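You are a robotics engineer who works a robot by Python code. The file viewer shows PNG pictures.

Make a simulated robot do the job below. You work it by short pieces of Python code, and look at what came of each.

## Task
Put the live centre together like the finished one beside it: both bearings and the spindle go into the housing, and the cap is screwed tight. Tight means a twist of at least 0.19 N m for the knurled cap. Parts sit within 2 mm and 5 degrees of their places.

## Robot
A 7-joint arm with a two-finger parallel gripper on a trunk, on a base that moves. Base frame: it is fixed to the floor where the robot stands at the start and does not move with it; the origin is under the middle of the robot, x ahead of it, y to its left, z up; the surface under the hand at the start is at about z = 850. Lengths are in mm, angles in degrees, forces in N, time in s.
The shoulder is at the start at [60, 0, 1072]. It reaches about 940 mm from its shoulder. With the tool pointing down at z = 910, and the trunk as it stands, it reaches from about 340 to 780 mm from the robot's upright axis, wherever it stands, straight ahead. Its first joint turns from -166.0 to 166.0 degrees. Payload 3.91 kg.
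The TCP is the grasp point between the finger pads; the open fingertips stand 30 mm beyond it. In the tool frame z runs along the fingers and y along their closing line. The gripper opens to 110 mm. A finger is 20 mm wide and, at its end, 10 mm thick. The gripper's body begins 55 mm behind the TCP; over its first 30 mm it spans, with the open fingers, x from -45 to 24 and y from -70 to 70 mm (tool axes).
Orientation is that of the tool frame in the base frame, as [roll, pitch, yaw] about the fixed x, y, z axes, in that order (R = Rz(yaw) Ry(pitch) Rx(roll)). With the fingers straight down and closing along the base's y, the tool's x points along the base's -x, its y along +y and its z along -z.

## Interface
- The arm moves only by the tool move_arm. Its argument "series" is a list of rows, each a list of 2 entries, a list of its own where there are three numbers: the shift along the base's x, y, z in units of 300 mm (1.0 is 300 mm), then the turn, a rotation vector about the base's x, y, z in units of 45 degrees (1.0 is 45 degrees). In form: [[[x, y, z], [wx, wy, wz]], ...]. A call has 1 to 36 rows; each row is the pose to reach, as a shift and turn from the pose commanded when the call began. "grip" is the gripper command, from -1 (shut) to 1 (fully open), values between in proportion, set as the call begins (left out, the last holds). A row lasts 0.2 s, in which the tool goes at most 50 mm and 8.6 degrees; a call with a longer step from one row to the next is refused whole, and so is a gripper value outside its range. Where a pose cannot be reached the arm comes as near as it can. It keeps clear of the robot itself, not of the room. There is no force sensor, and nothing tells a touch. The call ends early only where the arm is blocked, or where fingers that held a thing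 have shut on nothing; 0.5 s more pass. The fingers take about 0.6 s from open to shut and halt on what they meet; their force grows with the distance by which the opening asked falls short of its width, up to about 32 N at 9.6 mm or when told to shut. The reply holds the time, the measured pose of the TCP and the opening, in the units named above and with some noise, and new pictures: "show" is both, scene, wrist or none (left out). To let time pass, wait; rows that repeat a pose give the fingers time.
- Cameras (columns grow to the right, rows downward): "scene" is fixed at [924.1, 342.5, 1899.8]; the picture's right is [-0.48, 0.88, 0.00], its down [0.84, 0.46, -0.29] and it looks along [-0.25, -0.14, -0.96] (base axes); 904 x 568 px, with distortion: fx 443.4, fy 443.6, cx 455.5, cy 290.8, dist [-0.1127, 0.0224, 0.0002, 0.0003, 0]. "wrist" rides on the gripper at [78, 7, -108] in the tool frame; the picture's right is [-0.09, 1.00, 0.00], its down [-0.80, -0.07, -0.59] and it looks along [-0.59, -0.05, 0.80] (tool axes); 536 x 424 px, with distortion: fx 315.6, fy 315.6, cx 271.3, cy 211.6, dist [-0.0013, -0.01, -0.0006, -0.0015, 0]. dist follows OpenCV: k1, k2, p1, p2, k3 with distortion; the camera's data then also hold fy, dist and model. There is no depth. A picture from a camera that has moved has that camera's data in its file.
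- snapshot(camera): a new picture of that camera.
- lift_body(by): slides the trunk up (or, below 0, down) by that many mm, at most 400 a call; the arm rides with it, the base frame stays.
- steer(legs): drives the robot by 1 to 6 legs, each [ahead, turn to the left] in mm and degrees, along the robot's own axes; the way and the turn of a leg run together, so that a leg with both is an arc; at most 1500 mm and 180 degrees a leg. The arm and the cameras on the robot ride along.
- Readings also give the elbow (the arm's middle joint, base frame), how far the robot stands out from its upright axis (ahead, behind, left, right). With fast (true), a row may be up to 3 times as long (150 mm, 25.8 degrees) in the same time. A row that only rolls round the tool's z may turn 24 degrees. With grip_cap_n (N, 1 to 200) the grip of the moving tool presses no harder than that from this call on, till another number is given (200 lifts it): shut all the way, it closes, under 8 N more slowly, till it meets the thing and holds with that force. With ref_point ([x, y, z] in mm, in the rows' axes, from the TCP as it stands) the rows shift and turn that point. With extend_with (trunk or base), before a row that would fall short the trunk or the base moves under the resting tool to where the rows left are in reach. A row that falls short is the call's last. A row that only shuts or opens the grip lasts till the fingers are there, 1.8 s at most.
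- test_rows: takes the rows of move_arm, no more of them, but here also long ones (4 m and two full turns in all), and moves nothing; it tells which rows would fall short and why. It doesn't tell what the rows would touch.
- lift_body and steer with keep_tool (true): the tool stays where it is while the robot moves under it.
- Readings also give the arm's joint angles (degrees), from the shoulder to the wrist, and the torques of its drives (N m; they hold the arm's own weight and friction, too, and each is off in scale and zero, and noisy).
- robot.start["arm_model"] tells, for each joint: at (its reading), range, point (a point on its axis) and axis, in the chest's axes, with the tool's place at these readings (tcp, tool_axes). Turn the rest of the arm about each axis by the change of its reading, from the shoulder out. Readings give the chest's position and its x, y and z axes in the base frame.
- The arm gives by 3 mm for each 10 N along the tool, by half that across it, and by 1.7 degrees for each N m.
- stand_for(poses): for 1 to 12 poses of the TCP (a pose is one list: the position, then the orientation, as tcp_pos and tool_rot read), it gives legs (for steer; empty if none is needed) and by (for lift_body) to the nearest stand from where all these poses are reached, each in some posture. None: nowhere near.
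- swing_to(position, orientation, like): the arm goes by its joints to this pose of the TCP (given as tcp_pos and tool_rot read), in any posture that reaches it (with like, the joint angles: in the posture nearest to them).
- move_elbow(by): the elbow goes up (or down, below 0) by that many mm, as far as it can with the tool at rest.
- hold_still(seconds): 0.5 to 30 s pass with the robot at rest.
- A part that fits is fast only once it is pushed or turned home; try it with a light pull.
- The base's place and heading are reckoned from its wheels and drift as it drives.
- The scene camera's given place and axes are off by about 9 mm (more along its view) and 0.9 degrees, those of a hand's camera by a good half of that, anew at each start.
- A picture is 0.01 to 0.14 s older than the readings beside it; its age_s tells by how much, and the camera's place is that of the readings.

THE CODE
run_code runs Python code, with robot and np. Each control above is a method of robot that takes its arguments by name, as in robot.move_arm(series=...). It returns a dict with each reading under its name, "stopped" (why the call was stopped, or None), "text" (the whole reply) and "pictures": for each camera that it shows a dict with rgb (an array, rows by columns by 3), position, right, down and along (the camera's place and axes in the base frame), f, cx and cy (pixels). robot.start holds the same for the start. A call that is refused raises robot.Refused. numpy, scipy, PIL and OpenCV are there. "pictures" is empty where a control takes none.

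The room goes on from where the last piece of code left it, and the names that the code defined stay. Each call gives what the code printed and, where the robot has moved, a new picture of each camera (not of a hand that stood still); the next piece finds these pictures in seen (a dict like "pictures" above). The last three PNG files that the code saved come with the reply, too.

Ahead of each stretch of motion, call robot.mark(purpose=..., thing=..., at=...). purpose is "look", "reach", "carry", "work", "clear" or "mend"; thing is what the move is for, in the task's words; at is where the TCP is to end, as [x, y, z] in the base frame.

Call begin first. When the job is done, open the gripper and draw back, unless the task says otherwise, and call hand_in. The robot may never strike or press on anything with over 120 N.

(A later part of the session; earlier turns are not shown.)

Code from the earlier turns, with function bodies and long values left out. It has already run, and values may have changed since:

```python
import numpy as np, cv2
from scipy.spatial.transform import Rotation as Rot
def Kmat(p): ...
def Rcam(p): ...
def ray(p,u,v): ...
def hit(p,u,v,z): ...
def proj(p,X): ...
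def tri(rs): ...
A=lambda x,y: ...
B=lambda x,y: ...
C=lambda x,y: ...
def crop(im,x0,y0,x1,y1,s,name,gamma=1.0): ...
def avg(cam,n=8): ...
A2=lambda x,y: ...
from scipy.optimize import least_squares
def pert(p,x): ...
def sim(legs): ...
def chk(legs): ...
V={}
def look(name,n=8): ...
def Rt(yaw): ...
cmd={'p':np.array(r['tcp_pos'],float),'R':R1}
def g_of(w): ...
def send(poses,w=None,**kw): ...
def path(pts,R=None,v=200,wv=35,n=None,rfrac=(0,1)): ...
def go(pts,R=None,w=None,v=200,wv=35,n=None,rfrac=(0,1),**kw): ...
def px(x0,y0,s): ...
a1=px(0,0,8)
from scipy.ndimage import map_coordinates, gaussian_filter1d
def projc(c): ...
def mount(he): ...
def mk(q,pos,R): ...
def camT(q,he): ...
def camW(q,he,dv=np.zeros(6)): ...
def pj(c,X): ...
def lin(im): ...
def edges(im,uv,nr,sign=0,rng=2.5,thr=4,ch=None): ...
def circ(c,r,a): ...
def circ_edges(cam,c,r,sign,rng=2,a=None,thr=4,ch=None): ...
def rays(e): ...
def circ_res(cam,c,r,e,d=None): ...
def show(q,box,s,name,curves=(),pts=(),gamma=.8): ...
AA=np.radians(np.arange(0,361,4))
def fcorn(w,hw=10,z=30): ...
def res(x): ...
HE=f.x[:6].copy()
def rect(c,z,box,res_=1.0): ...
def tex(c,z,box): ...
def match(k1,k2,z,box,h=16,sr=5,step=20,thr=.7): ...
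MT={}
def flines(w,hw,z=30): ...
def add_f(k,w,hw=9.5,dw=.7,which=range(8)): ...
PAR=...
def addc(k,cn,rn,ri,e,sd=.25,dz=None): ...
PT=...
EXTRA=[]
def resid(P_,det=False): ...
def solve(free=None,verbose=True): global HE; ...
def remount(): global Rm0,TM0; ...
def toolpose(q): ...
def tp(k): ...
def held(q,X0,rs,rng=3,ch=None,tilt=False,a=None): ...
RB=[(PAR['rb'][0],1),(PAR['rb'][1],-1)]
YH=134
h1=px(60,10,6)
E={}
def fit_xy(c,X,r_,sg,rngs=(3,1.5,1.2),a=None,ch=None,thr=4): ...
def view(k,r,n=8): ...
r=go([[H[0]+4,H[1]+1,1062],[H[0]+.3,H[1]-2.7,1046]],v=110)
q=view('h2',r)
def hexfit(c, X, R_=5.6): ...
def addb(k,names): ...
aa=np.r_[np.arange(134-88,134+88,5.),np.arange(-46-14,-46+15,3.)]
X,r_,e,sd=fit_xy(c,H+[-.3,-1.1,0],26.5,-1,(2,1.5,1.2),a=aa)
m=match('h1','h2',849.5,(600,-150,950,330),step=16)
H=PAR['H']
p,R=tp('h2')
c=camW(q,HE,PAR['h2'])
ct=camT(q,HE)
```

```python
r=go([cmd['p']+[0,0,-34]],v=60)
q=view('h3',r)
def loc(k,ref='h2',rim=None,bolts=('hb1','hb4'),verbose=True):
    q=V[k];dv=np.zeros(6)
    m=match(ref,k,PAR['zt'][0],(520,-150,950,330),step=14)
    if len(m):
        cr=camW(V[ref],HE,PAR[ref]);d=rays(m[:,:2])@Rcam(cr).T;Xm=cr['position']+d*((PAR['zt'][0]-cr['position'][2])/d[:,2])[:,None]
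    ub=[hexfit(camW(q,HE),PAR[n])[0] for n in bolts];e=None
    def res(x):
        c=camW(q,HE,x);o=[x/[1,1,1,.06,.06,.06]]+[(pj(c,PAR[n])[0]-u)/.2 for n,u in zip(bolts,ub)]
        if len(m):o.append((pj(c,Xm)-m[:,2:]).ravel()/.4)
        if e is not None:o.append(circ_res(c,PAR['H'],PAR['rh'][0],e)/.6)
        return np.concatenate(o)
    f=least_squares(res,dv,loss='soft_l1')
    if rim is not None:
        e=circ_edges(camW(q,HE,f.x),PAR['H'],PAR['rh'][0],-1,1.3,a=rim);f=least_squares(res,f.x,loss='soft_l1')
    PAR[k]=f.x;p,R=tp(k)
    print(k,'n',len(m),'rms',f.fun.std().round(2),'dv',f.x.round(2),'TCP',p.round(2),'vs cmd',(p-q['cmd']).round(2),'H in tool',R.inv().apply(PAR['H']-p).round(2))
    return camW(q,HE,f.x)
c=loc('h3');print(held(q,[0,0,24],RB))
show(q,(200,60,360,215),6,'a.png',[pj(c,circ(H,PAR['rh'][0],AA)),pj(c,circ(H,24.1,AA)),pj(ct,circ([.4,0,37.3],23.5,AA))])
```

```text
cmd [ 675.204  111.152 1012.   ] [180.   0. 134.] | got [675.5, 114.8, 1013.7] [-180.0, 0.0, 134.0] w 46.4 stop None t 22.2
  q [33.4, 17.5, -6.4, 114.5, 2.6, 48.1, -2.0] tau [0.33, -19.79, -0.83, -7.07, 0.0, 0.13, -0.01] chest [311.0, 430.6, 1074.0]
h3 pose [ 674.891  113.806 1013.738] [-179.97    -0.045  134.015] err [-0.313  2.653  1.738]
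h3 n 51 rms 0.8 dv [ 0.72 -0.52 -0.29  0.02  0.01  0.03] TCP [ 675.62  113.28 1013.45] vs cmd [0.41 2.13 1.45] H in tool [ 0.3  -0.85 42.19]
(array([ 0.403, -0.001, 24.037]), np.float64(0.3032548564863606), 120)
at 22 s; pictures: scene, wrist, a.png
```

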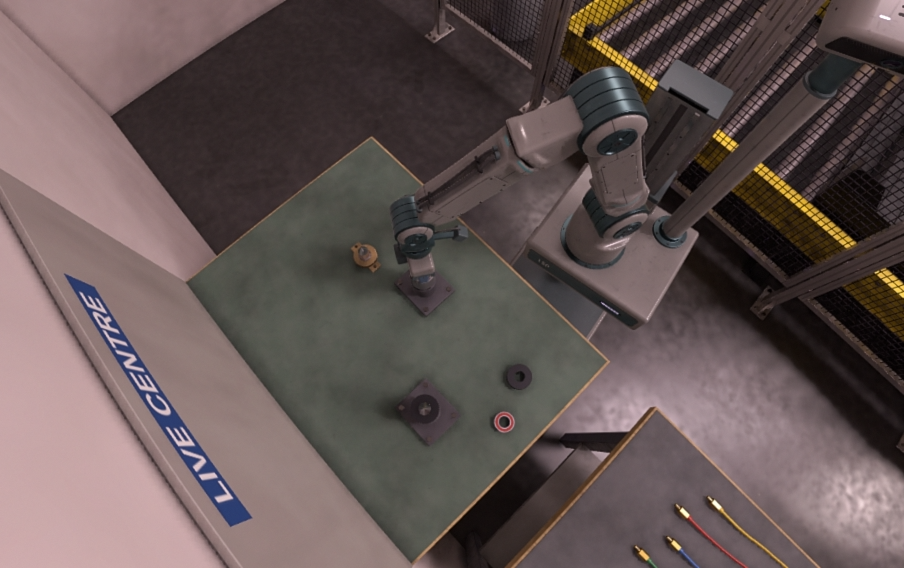

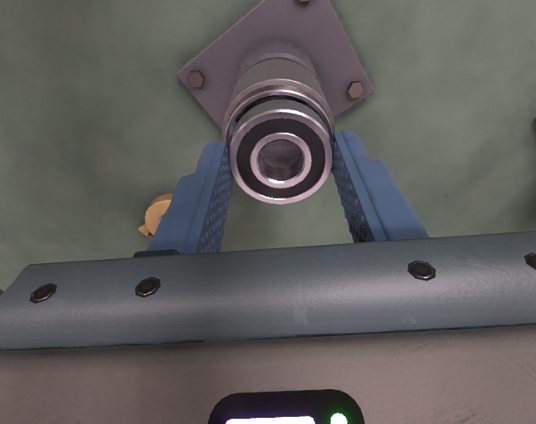

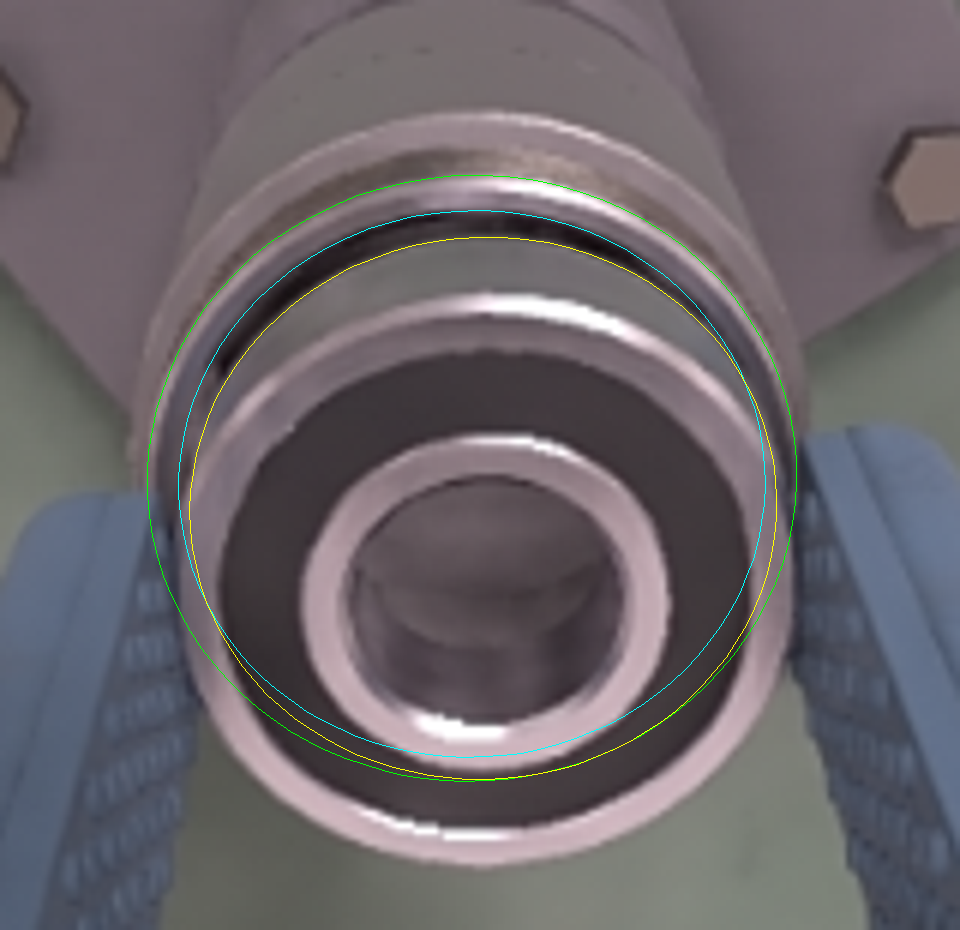

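```python
ex=Rt(YH).apply([1,0,0]);ey=Rt(YH).apply([0,1,0]);Z=np.array([0,0,1.])
p0=cmd['p']-.8*ey-.1*ex
r=send([(p0-Z*d,cmd['R']) for d in(1.5,3.5,5.5,7.5,9.5,11.4)])
q=view('h4',r);c=loc('h4');print(held(q,[0,0,24],RB),held(q,[0,0,24],RB,tilt=True))
show(q,(200,60,360,215),6,'a.png',[pj(c,circ(H,PAR['rh'][0],AA))])
```

```text
cmd [ 674.698  110.525 1000.6  ] [180.   0. 134.] | got [674.8, 112.6, 1004.1] [-180.0, 0.2, 134.0] w 46.4 stop None t 23.5
  q [33.5, 18.3, -6.4, 115.1, 2.8, 46.6, -2.1] tau [0.23, -15.77, -0.94, -5.51, -0.15, -0.49, 0.01] chest [310.5, 431.2, 1074.1]
h4 pose [ 675.127  112.788 1004.482] [-179.979    0.16   134.026] err [0.429 2.263 3.882]
h4 n 45 rms 0.69 dv [-0.54  0.37  0.15  0.    0.07 -0.  ] TCP [ 674.59  113.16 1004.63] vs cmd [-0.11  2.63  4.03] H in tool [-0.21 -0.01 33.37]
(array([ 0.678, -0.017, 23.051]), np.float64(0.6808409617451101), 84) (array([  0.762,  -0.085,  25.084,   0.889, -10.036]), np.float64(0.3048659230226341), 67)
at 24 s; pictures: scene, wrist, a.png
```

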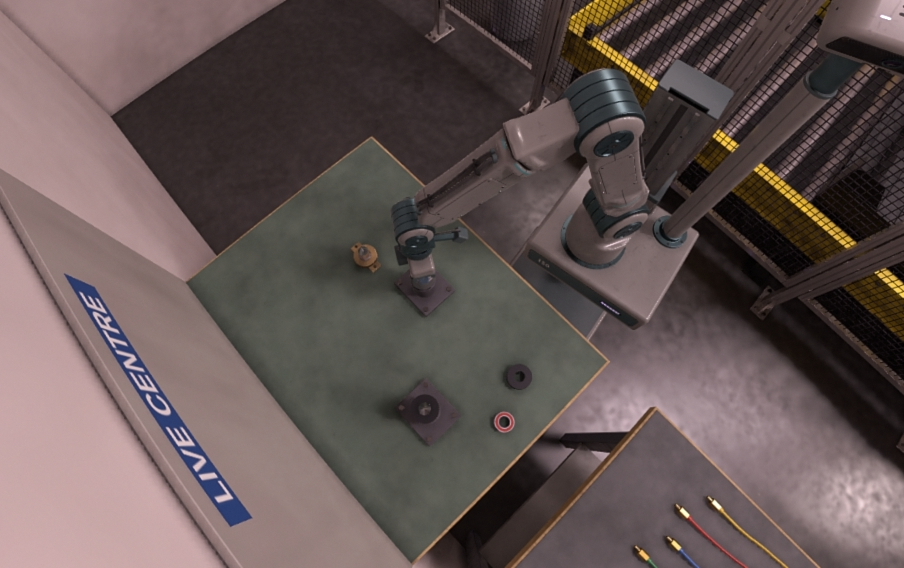

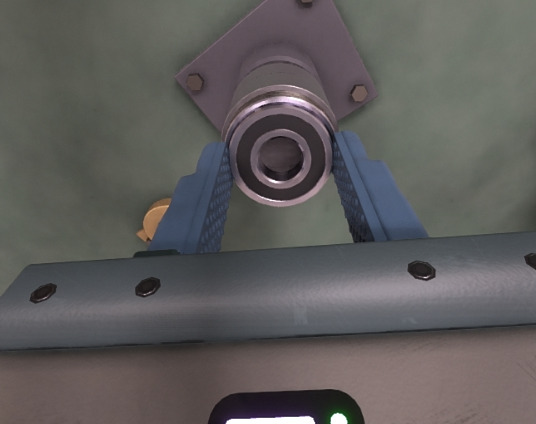

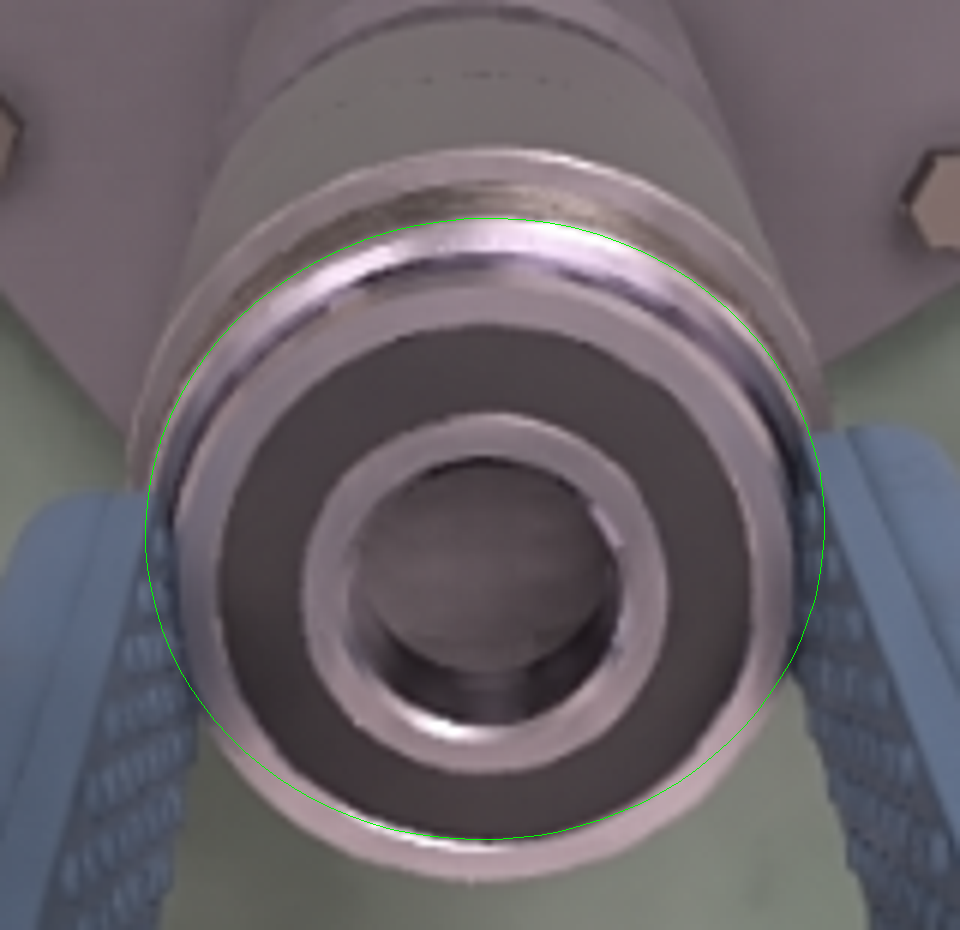

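```python
def objcam(c,x):
    R=Rot.from_rotvec(np.radians([x[3],x[4],0])).inv();return mk(c,x[:3]+R.apply(c['position']-x[:3]),R*Rot.from_matrix(Rcam(c)))
def fit5(c,x0,rs,ch=None,a=None,rngs=(3,2,1.5,1.2)):
    x=np.array(x0,float)
    for rng in rngs:
        es=[circ_edges(objcam(c,x),x[:3],rr,sg,rng,ch=ch,a=a) for rr,sg in rs];ds=[rays(e) for e in es]
        f=least_squares(lambda x:np.concatenate([circ_res(objcam(c,x),x[:3],rr,e,d) for (rr,_),e,d in zip(rs,es,ds)]),x,loss='soft_l1',f_scale=.3);x=f.x
    return x,round(float(np.std(f.fun)),2),len(f.fun)
ct=camT(V['h4'],HE);xb,_,_=o=fit5(ct,[.76,0,25,0,-10],RB);print(o)
oc=objcam(ct,xb)
show(V['h4'],(215,80,345,215),8,'a.png',[pj(oc,circ(xb[:3]+[0,0,dz],rr,AA)) for dz in(0,14) for rr in(23.5,10)])
ct=camT(V['h1'],HE);x1,_,_=o=fit5(ct,[.4,0,24,0,0],RB);print(o);x1=np.array([.4,0,24.04,0,0]);oc=objcam(ct,x1)
show(V['h1'],(215,80,345,215),8,'b.png',[pj(oc,circ(x1[:3]+[0,0,dz],rr,AA)) for dz in(0,14) for rr in(23.5,10)])
c=camW(V['h2'],HE,PAR['h2'])
show(V['h2'],(225,55,335,175),9,'c.png')
print(held(V['v4'],[.2,-2.2,24.8],RB))
```

```text
(array([  0.919,  -0.102,  24.746,  -1.055, -10.82 ]), 0.32, 120)
(array([ 0.212, -0.032, 24.455,  0.024, -0.694]), 0.29, 120)
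(array([ 0.266, -2.194, 24.664]), np.float64(0.2561817673833908), 120)
at 24 s; pictures: a.png, b.png, c.png
```

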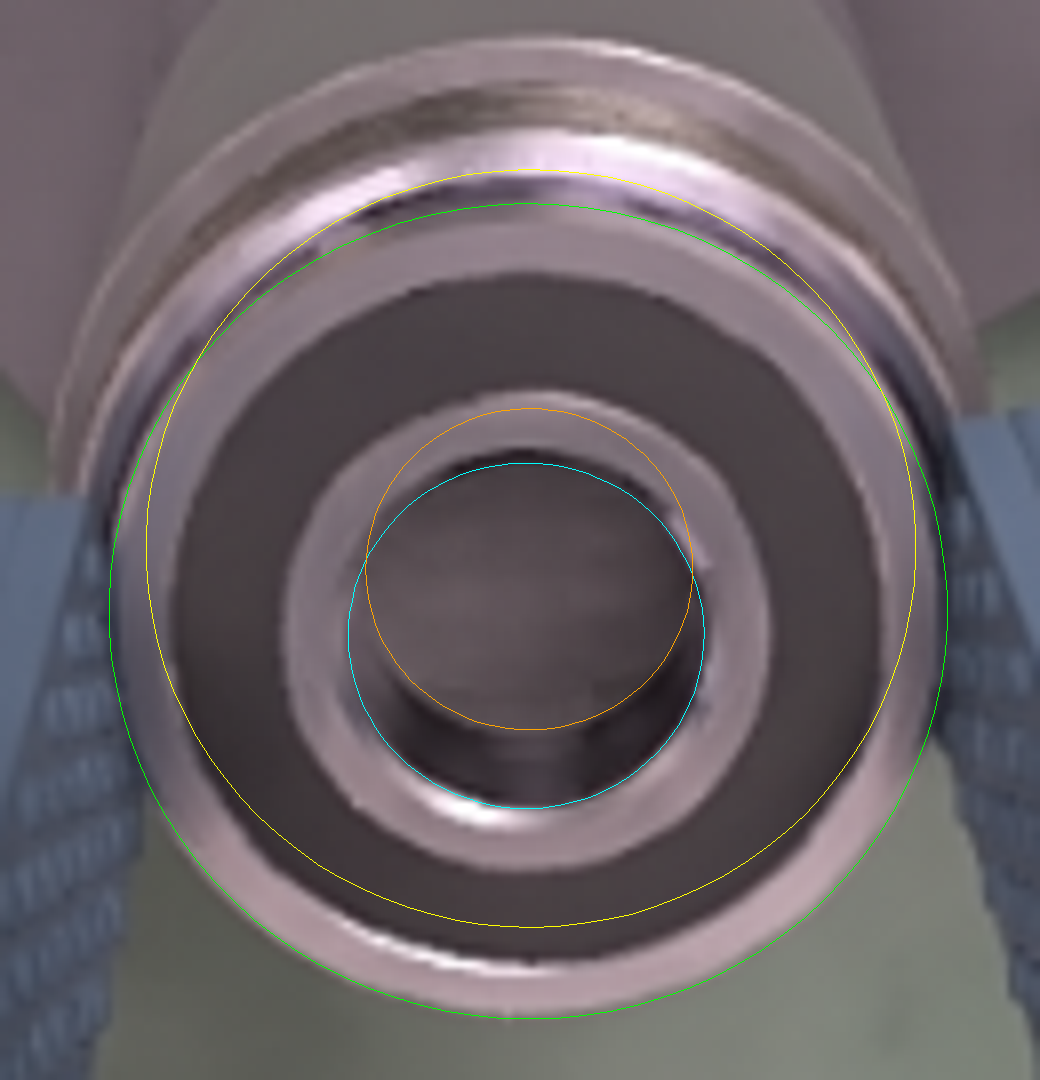

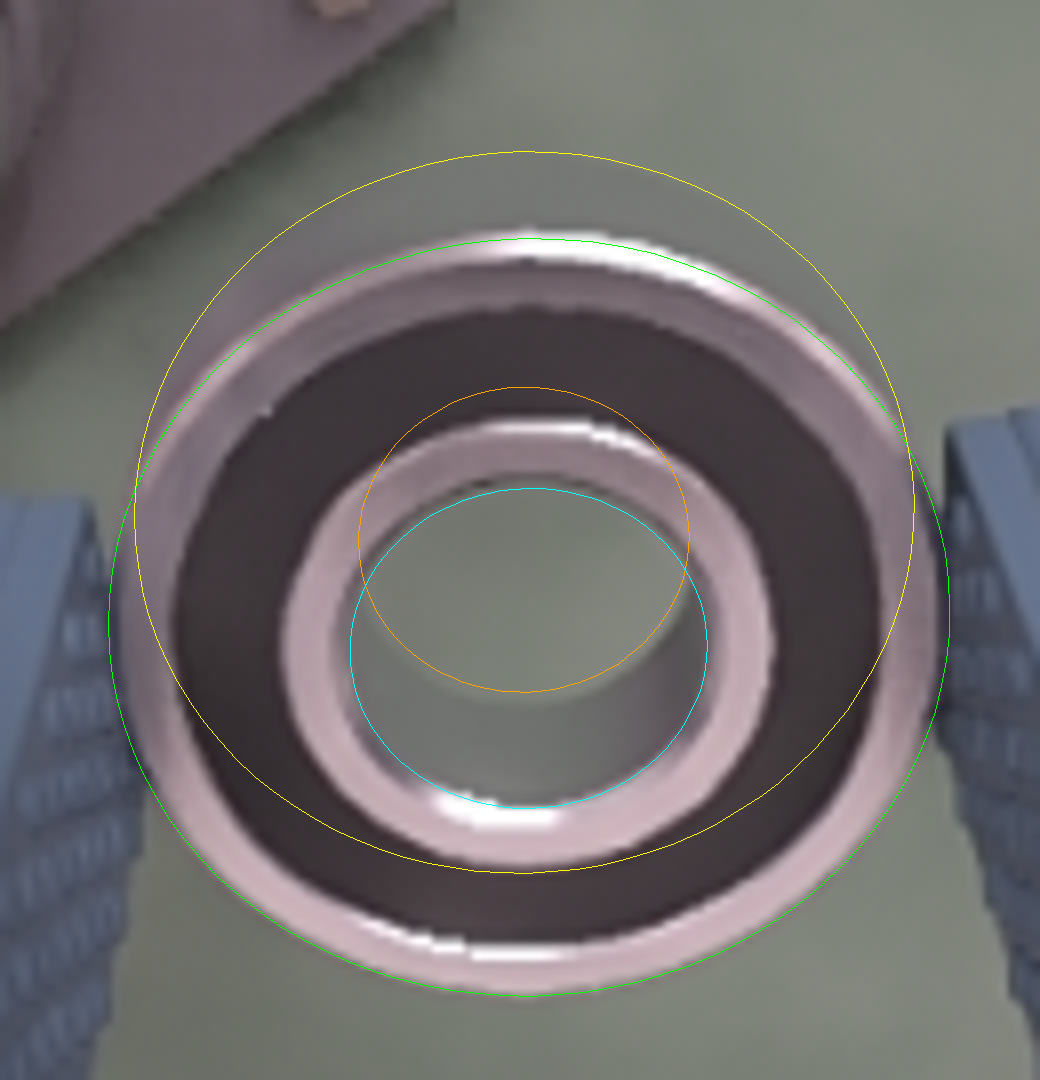

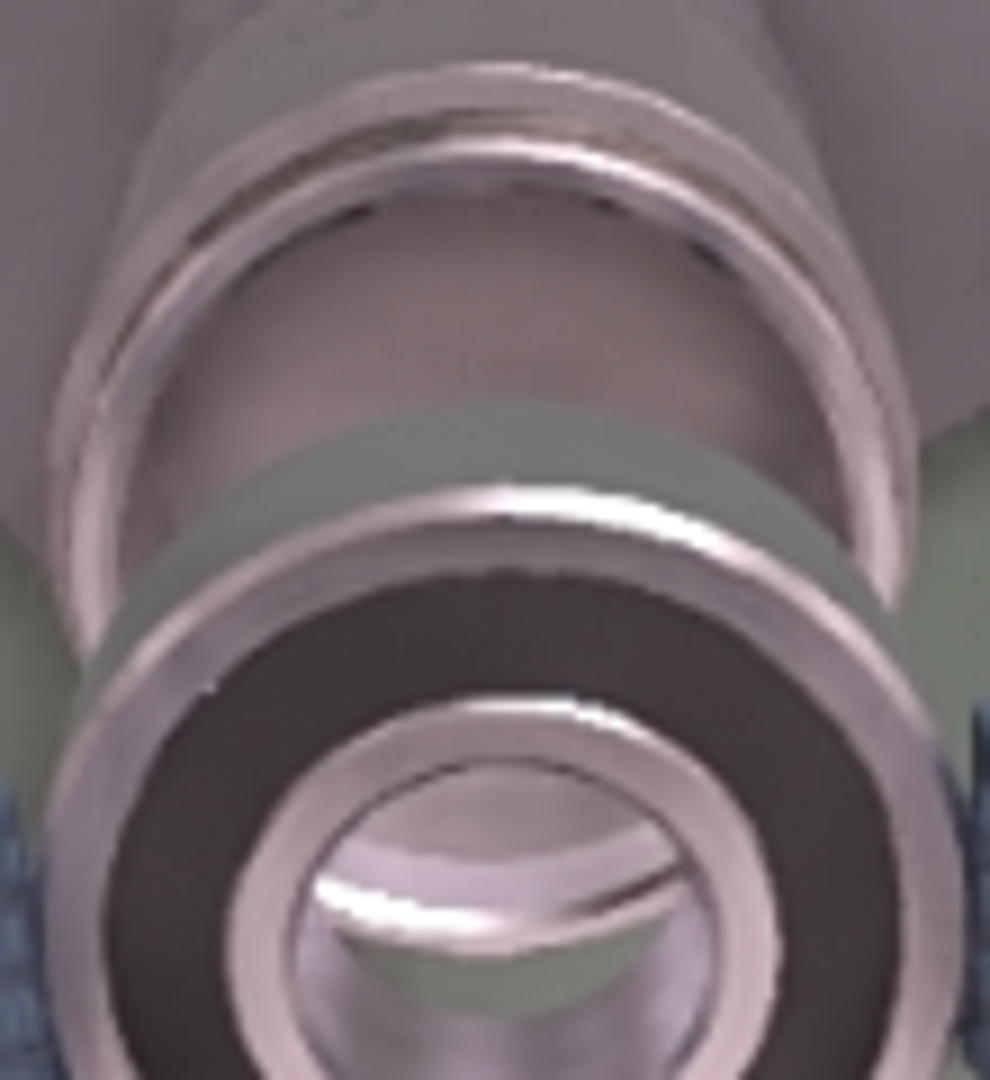

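```python
Rb=Rot.from_rotvec(np.radians([0,xb[4],0]));bot_t=xb[:3]+Rb.apply([0,0,13.8]);print(bot_t)
def bpose(bot_w,tilt,off):
    R=Rt(YH)*Rot.from_rotvec(np.radians([0,-xb[4]-tilt,0]));return bot_w-R.apply(bot_t)-off,R
p,R=tp('h4');b0=p+R.apply(bot_t);print(b0-H,(b0-H)@ex)
off=np.array([0,2.2,.9])
robot.mark(purpose="mend",thing="black bearing caught on the housing's rim",at=[675,111,1005])
P1=[bpose(H+ex*dx+Z*dz,t,off) for dx,dz,t in[(-1.2,-3.6,10.3),(-.4,-2.6,8.5),(.4,-1.8,6.7),(.9,-1.5,5.5)]]
print([p for p,_ in P1],cmd['p'])
r=send(P1)
q=view('h5',r);c=loc('h5','h3');ct=camT(q,HE);xn,_,_=o=fit5(ct,xb,RB);print(o)
p,R=tp('h5');b=p+R.apply(bot_t)-H;print(b@ex,b@ey,b[2])
oc=objcam(ct,xn)
show(q,(215,70,345,215),7,'a.png',[pj(c,circ(H,PAR['rh'][0],AA)),pj(oc,circ(xn[:3]+[0,0,13.5],23.3,AA))])
```

```text
[-1.671 -0.102 38.301]
[ 0.946 -1.128 -4.928] -1.468411465956456
[array([ 674.733,  110.887, 1005.076]), array([ 675.014,  110.596, 1006.099]), array([ 675.295,  110.305, 1006.883]), array([ 675.505,  110.088, 1007.152])] [ 674.698  110.525 1000.6  ]
cmd [ 675.505  110.088 1007.152] [180.    -5.32 134.  ] | got [677.0, 110.7, 1007.5] [179.9, -5.3, 134.0] w 46.4 stop None t 24.8
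  q [33.7, 20.6, -6.5, 110.8, 2.8, 54.0, -2.2] tau [0.5, -20.34, -0.84, -5.76, -0.02, 0.62, -0.03] chest [311.0, 430.7, 1074.0]
h5 pose [ 677.096  111.193 1007.861] [179.915  -5.32  133.973] err [1.592 1.105 0.709]
h5 n 41 rms 0.87 dv [-1.07  0.1   0.48 -0.01  0.06  0.03] TCP [ 676.03  111.29 1008.34] vs cmd [0.53 1.2  1.18] H in tool [-1.4   0.19 37.11]
(array([  1.091,  -0.077,  24.738,  -0.997, -12.497]), 0.3, 120)
-0.16020174723535713 -0.2877457294061878 -1.2148208812583334
at 25 s; pictures: scene, wrist, a.png
```

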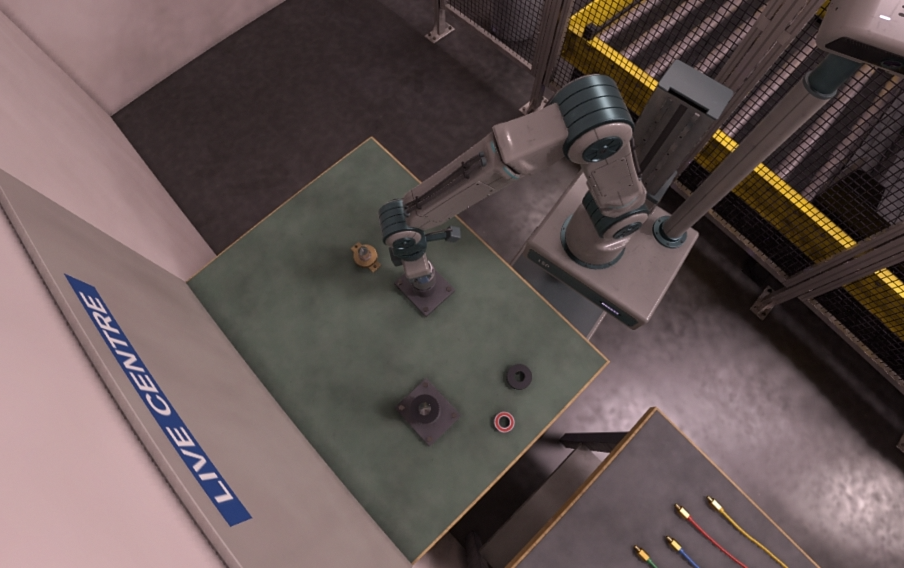

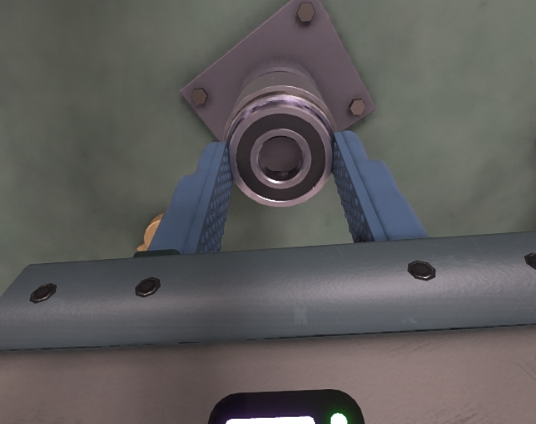

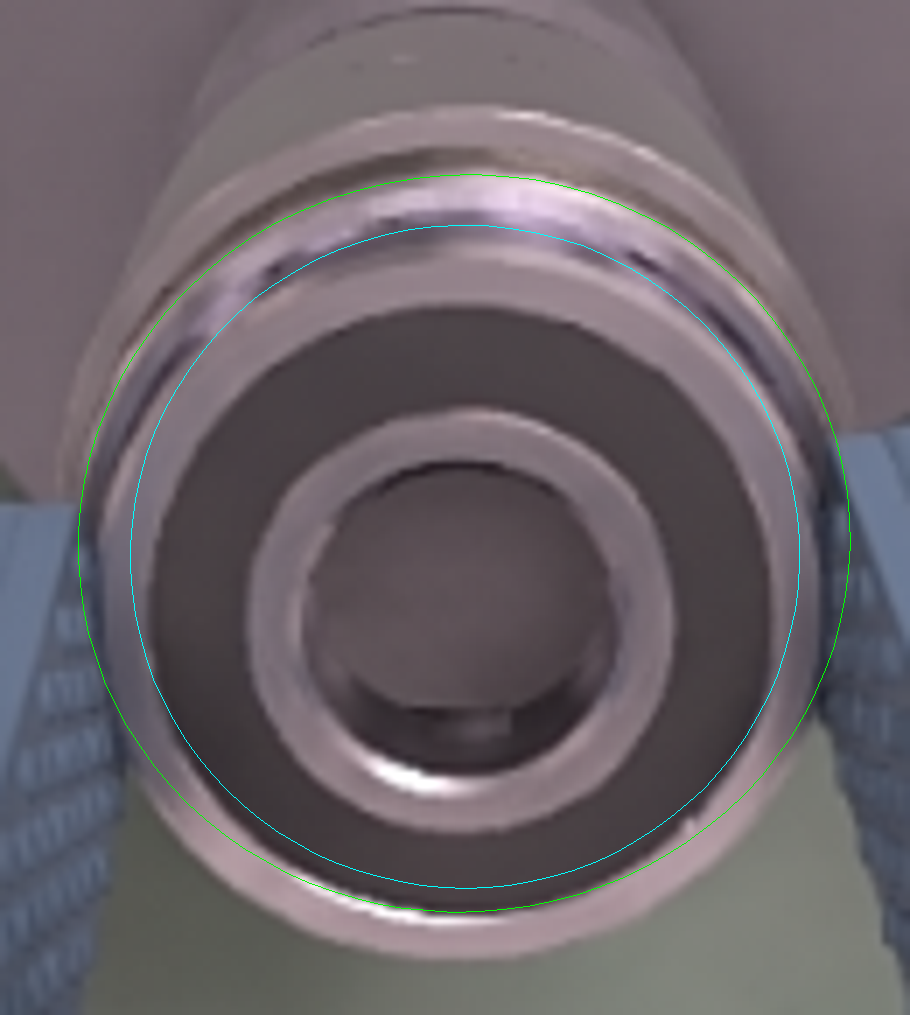

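```python
xb=xn.copy();Rb=Rot.from_rotvec(np.radians([0,xb[4],0]));bot_t=xb[:3]+Rb.apply([0,0,13.8])
bc=cmd['p']+off+cmd['R'].apply(bot_t)-H;print(bc@ex,bc@ey,bc[2])
P1=[bpose(H+ex*dx+Z*dz+ey*.1,t,off) for dx,dz,t in[(.55,-2.2,5.5),(.5,-2.9,3.7),(.4,-3.6,2),(.3,-4.3,.5),(.2,-5.2,0),(.1,-6,0)]]
r=send(P1)
q=view('h6',r);c=loc('h6','h3');ct=camT(q,HE);xn,_,_=o=fit5(ct,xb,RB);print(o)
p,R=tp('h6');b=p+R.apply(xn[:3]+Rot.from_rotvec(np.radians([0,xn[4],0])).apply([0,0,13.8]))-H;print(b@ex,b@ey,b[2])
oc=objcam(ct,xn)
show(q,(215,70,345,215),7,'a.png',[pj(c,circ(H,PAR['rh'][0],AA))])
```

```text
0.6685407308384287 0.02472291615028037 -1.431522110896708
cmd [ 679.262  106.305 1002.077] [180.    -12.497 134.   ] | got [680.1, 107.3, 1004.6] [-180.0, -12.4, 134.0] w 46.1 stop None t 26.1
  q [33.9, 25.0, -6.4, 105.2, 2.9, 62.4, -2.3] tau [0.38, -19.51, -0.93, -5.9, -0.09, 0.03, 0.02] chest [310.7, 430.9, 1074.1]
h6 pose [ 679.278  107.921 1004.978] [179.984 -12.474 133.997] err [0.017 1.616 2.9  ]
h6 n 39 rms 1.33 dv [-0.    0.03  0.42 -0.08  0.05 -0.04] TCP [ 679.27  107.95 1005.4 ] vs cmd [0.01 1.65 3.32] H in tool [-0.79  0.24 34.78]
(array([  1.163,  -0.096,  24.765,  -1.448, -13.688]), 0.26, 120)
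-0.5464582228082562 -0.338777520125095 -3.594140572761262
at 26 s; pictures: scene, wrist, a.png
```

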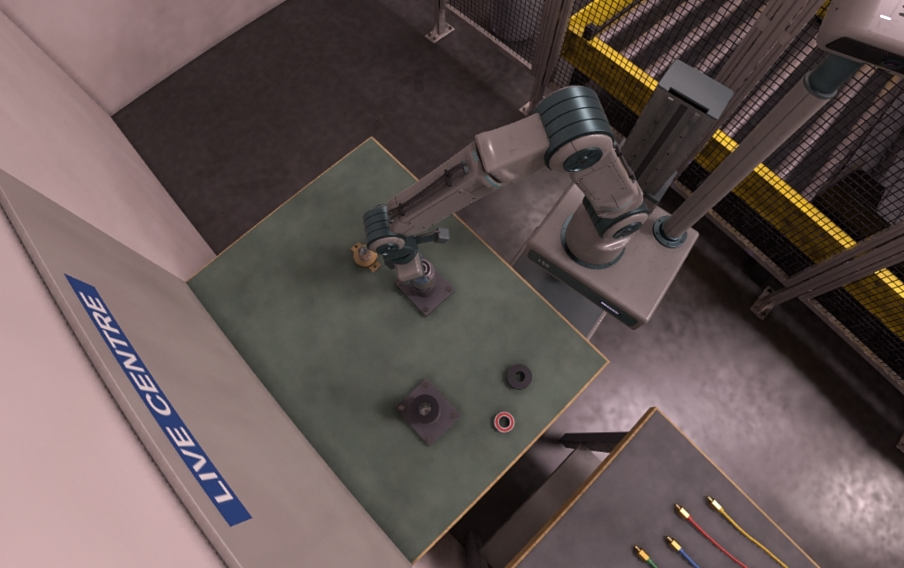

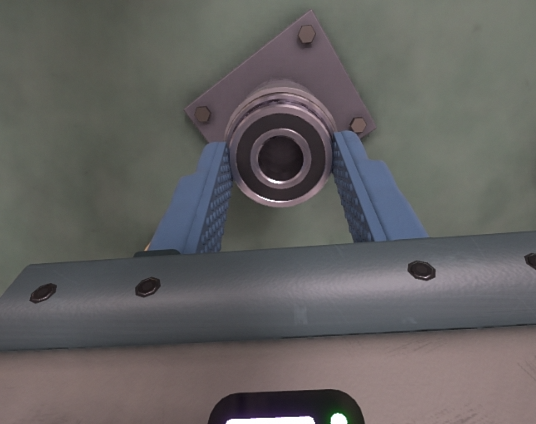

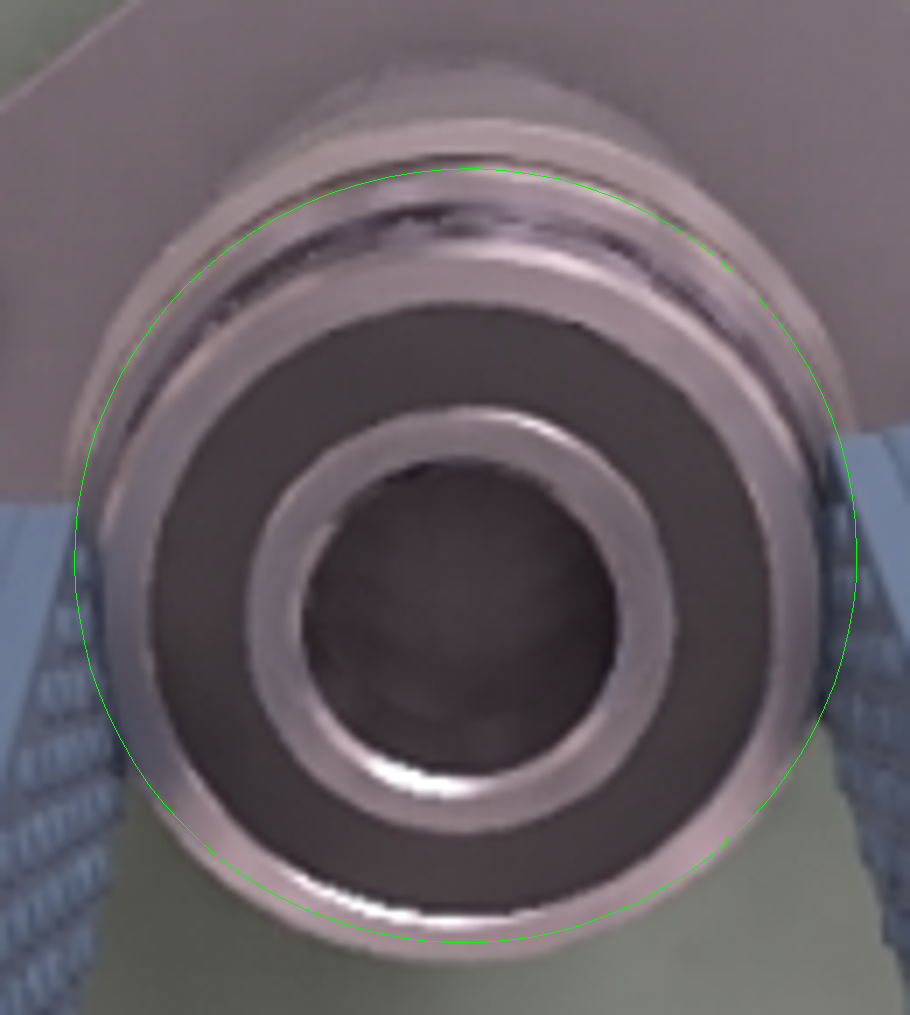

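```python
xb=xn.copy();Rb=Rot.from_rotvec(np.radians([0,xb[4],0]));bot_t=xb[:3]+Rb.apply([0,0,13.8])
P1=[bpose(H+ex*dx+Z*dz+ey*.3,t,off) for dx,dz,t in[(0,-6.6,.4),(0,-7.3,0),(0,-8.0,0)]]
r=send(P1)
q=view('h7',r);c=loc('h7','h3');ct=camT(q,HE);xn,_,_=o=fit5(ct,xb,RB);print(o)
p,R=tp('h7');b=p+R.apply(xn[:3]+Rot.from_rotvec(np.radians([0,xn[4],0])).apply([0,0,13.8]))-H;print(b@ex,b@ey,b[2])
show(q,(215,70,345,215),7,'a.png',[pj(c,circ(H,PAR['rh'][0],AA))])
s,_=avg('scene',4);crop(s['rgb'],385,240,465,320,10,'b.png',.7)
```

```text
cmd [679.886 105.973 999.948] [180.    -13.688 134.   ] | got [680.6, 106.9, 1004.7] [179.9, -13.4, 134.1] w 46.1 stop None t 26.8
  q [34.0, 25.8, -6.4, 104.1, 2.9, 63.9, -2.3] tau [0.5, -17.32, -0.97, -5.96, -0.25, -0.67, 0.06] chest [310.3, 431.4, 1074.1]
h7 pose [ 680.596  107.273 1004.432] [179.98  -13.504 134.058] err [0.71  1.3   4.484]
h7 n 33 rms 1.13 dv [-0.98  0.03  0.82 -0.01  0.02 -0.06] TCP [ 679.61  107.31 1005.25] vs cmd [-0.27  1.33  5.3 ] H in tool [-0.72  0.4  34.78]
(array([  1.145,  -0.091,  24.806,  -1.268, -13.611]), 0.23, 120)
-0.5394514201732923 -0.490746898456154 -3.6635952361453974
at 27 s; pictures: scene, wrist, a.png, b.png
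```

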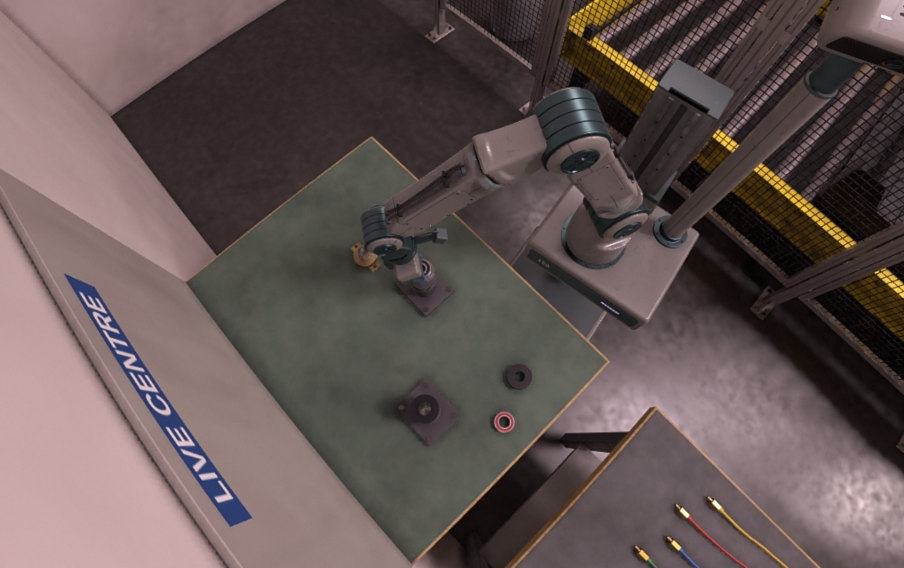

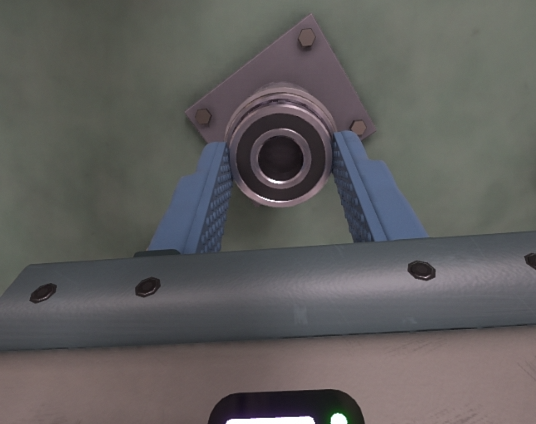

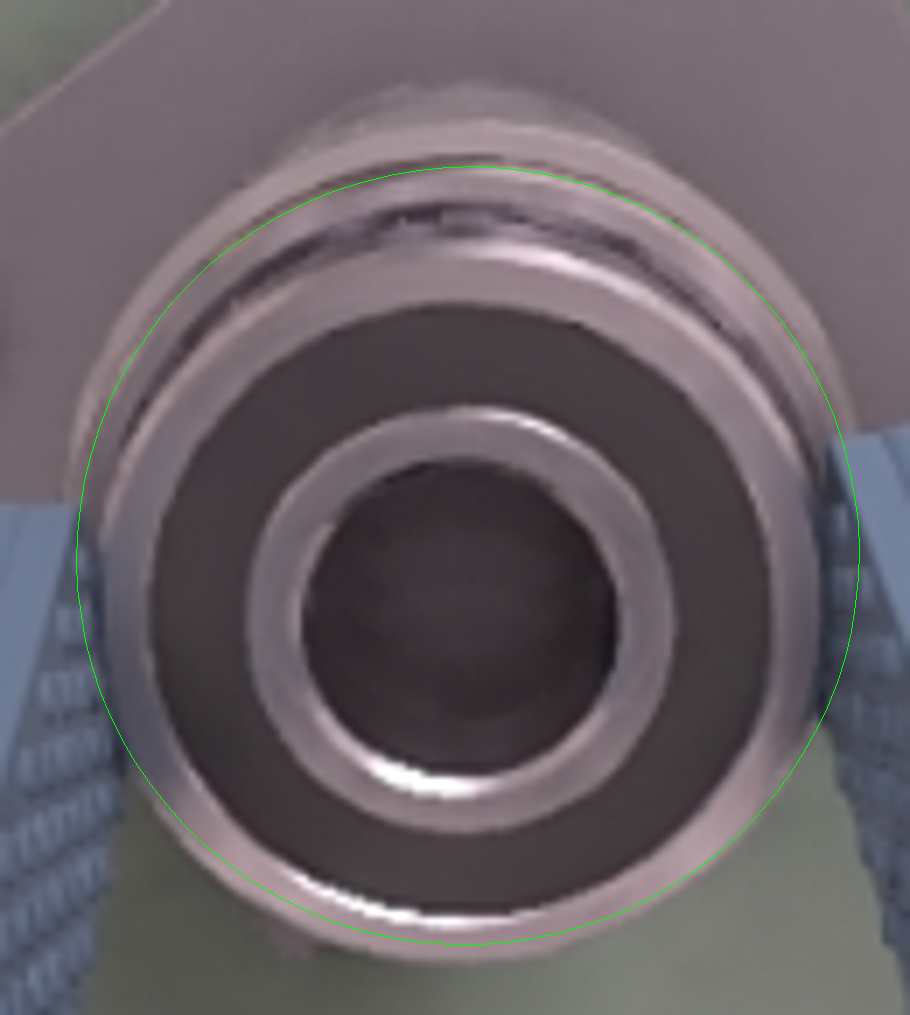

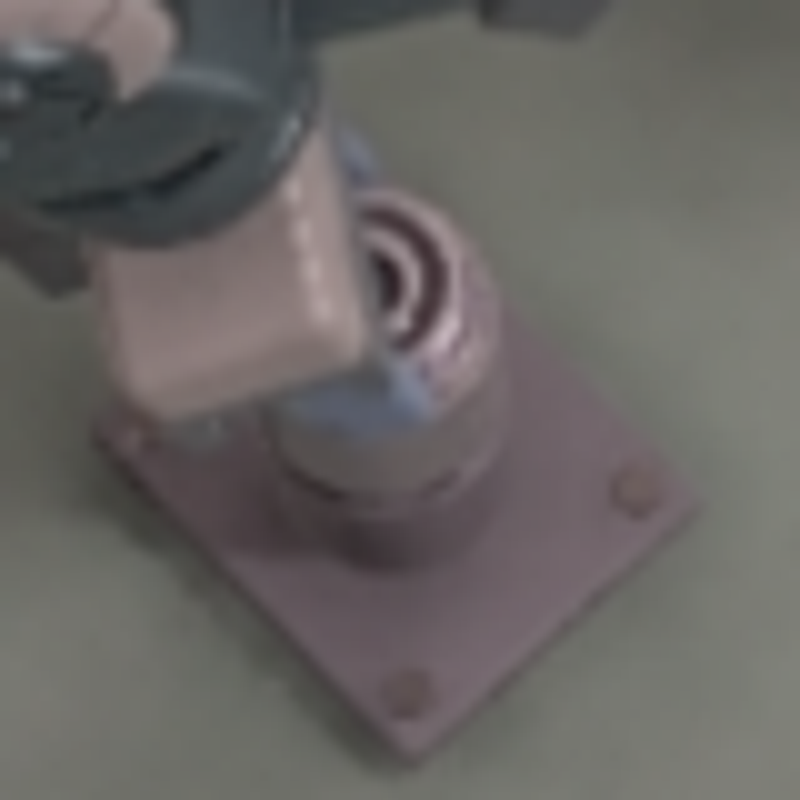

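```python
robot.mark(purpose="clear",thing="black bearing",at=[675,113,1030])
r=send([(cmd['p']+2.8*Z,cmd['R'])])
def over(z,dx=0,dy=0): return np.array([H[0],H[1],z])+dx*ex+dy*ey-np.array([.1,2.1,1.4])
r=send([(cmd['p'],cmd['R'])]*2+path([over(1030)],Rt(YH),v=50,wv=20),w=56)
q=view('h8',r);c=loc('h8','h3');ct=camT(q,HE)
show(q,(205,60,355,210),7,'a.png',[pj(c,circ(H,PAR['rh'][0],AA))])
```

```text
cmd [ 679.886  105.973 1002.748] [180.    -13.688 134.   ] | got [679.4, 107.8, 1005.4] [-180.0, -13.7, 134.0] w 46.1 stop None t 27.2
  q [34.0, 25.8, -6.4, 104.0, 2.9, 64.1, -2.3] tau [-0.25, -20.05, -0.56, -7.53, 0.19, -0.47, 0.06] chest [310.6, 431.0, 1073.9]
cmd [ 674.646  110.827 1028.6  ] [180.   0. 134.] | got [675.0, 112.1, 1028.7] [-180.0, -0.2, 133.9] w 56.1 stop None t 29.4
  q [33.1, 16.3, -6.8, 113.1, 2.4, 50.9, -1.7] tau [0.22, -17.83, -0.76, -7.21, -0.12, 0.2, 0.03] chest [311.0, 430.7, 1074.0]
h8 pose [ 675.662  112.01  1029.255] [-179.96    -0.213  133.895] err [1.016 1.183 0.655]
h8 n 51 rms 0.8 dv [-0.03  0.06 -0.06  0.01 -0.04  0.06] TCP [ 675.63  112.07 1029.2 ] vs cmd [0.98 1.25 0.6 ] H in tool [ 1.03 -0.05 57.94]
at 29 s; pictures: scene, wrist, a.png
```

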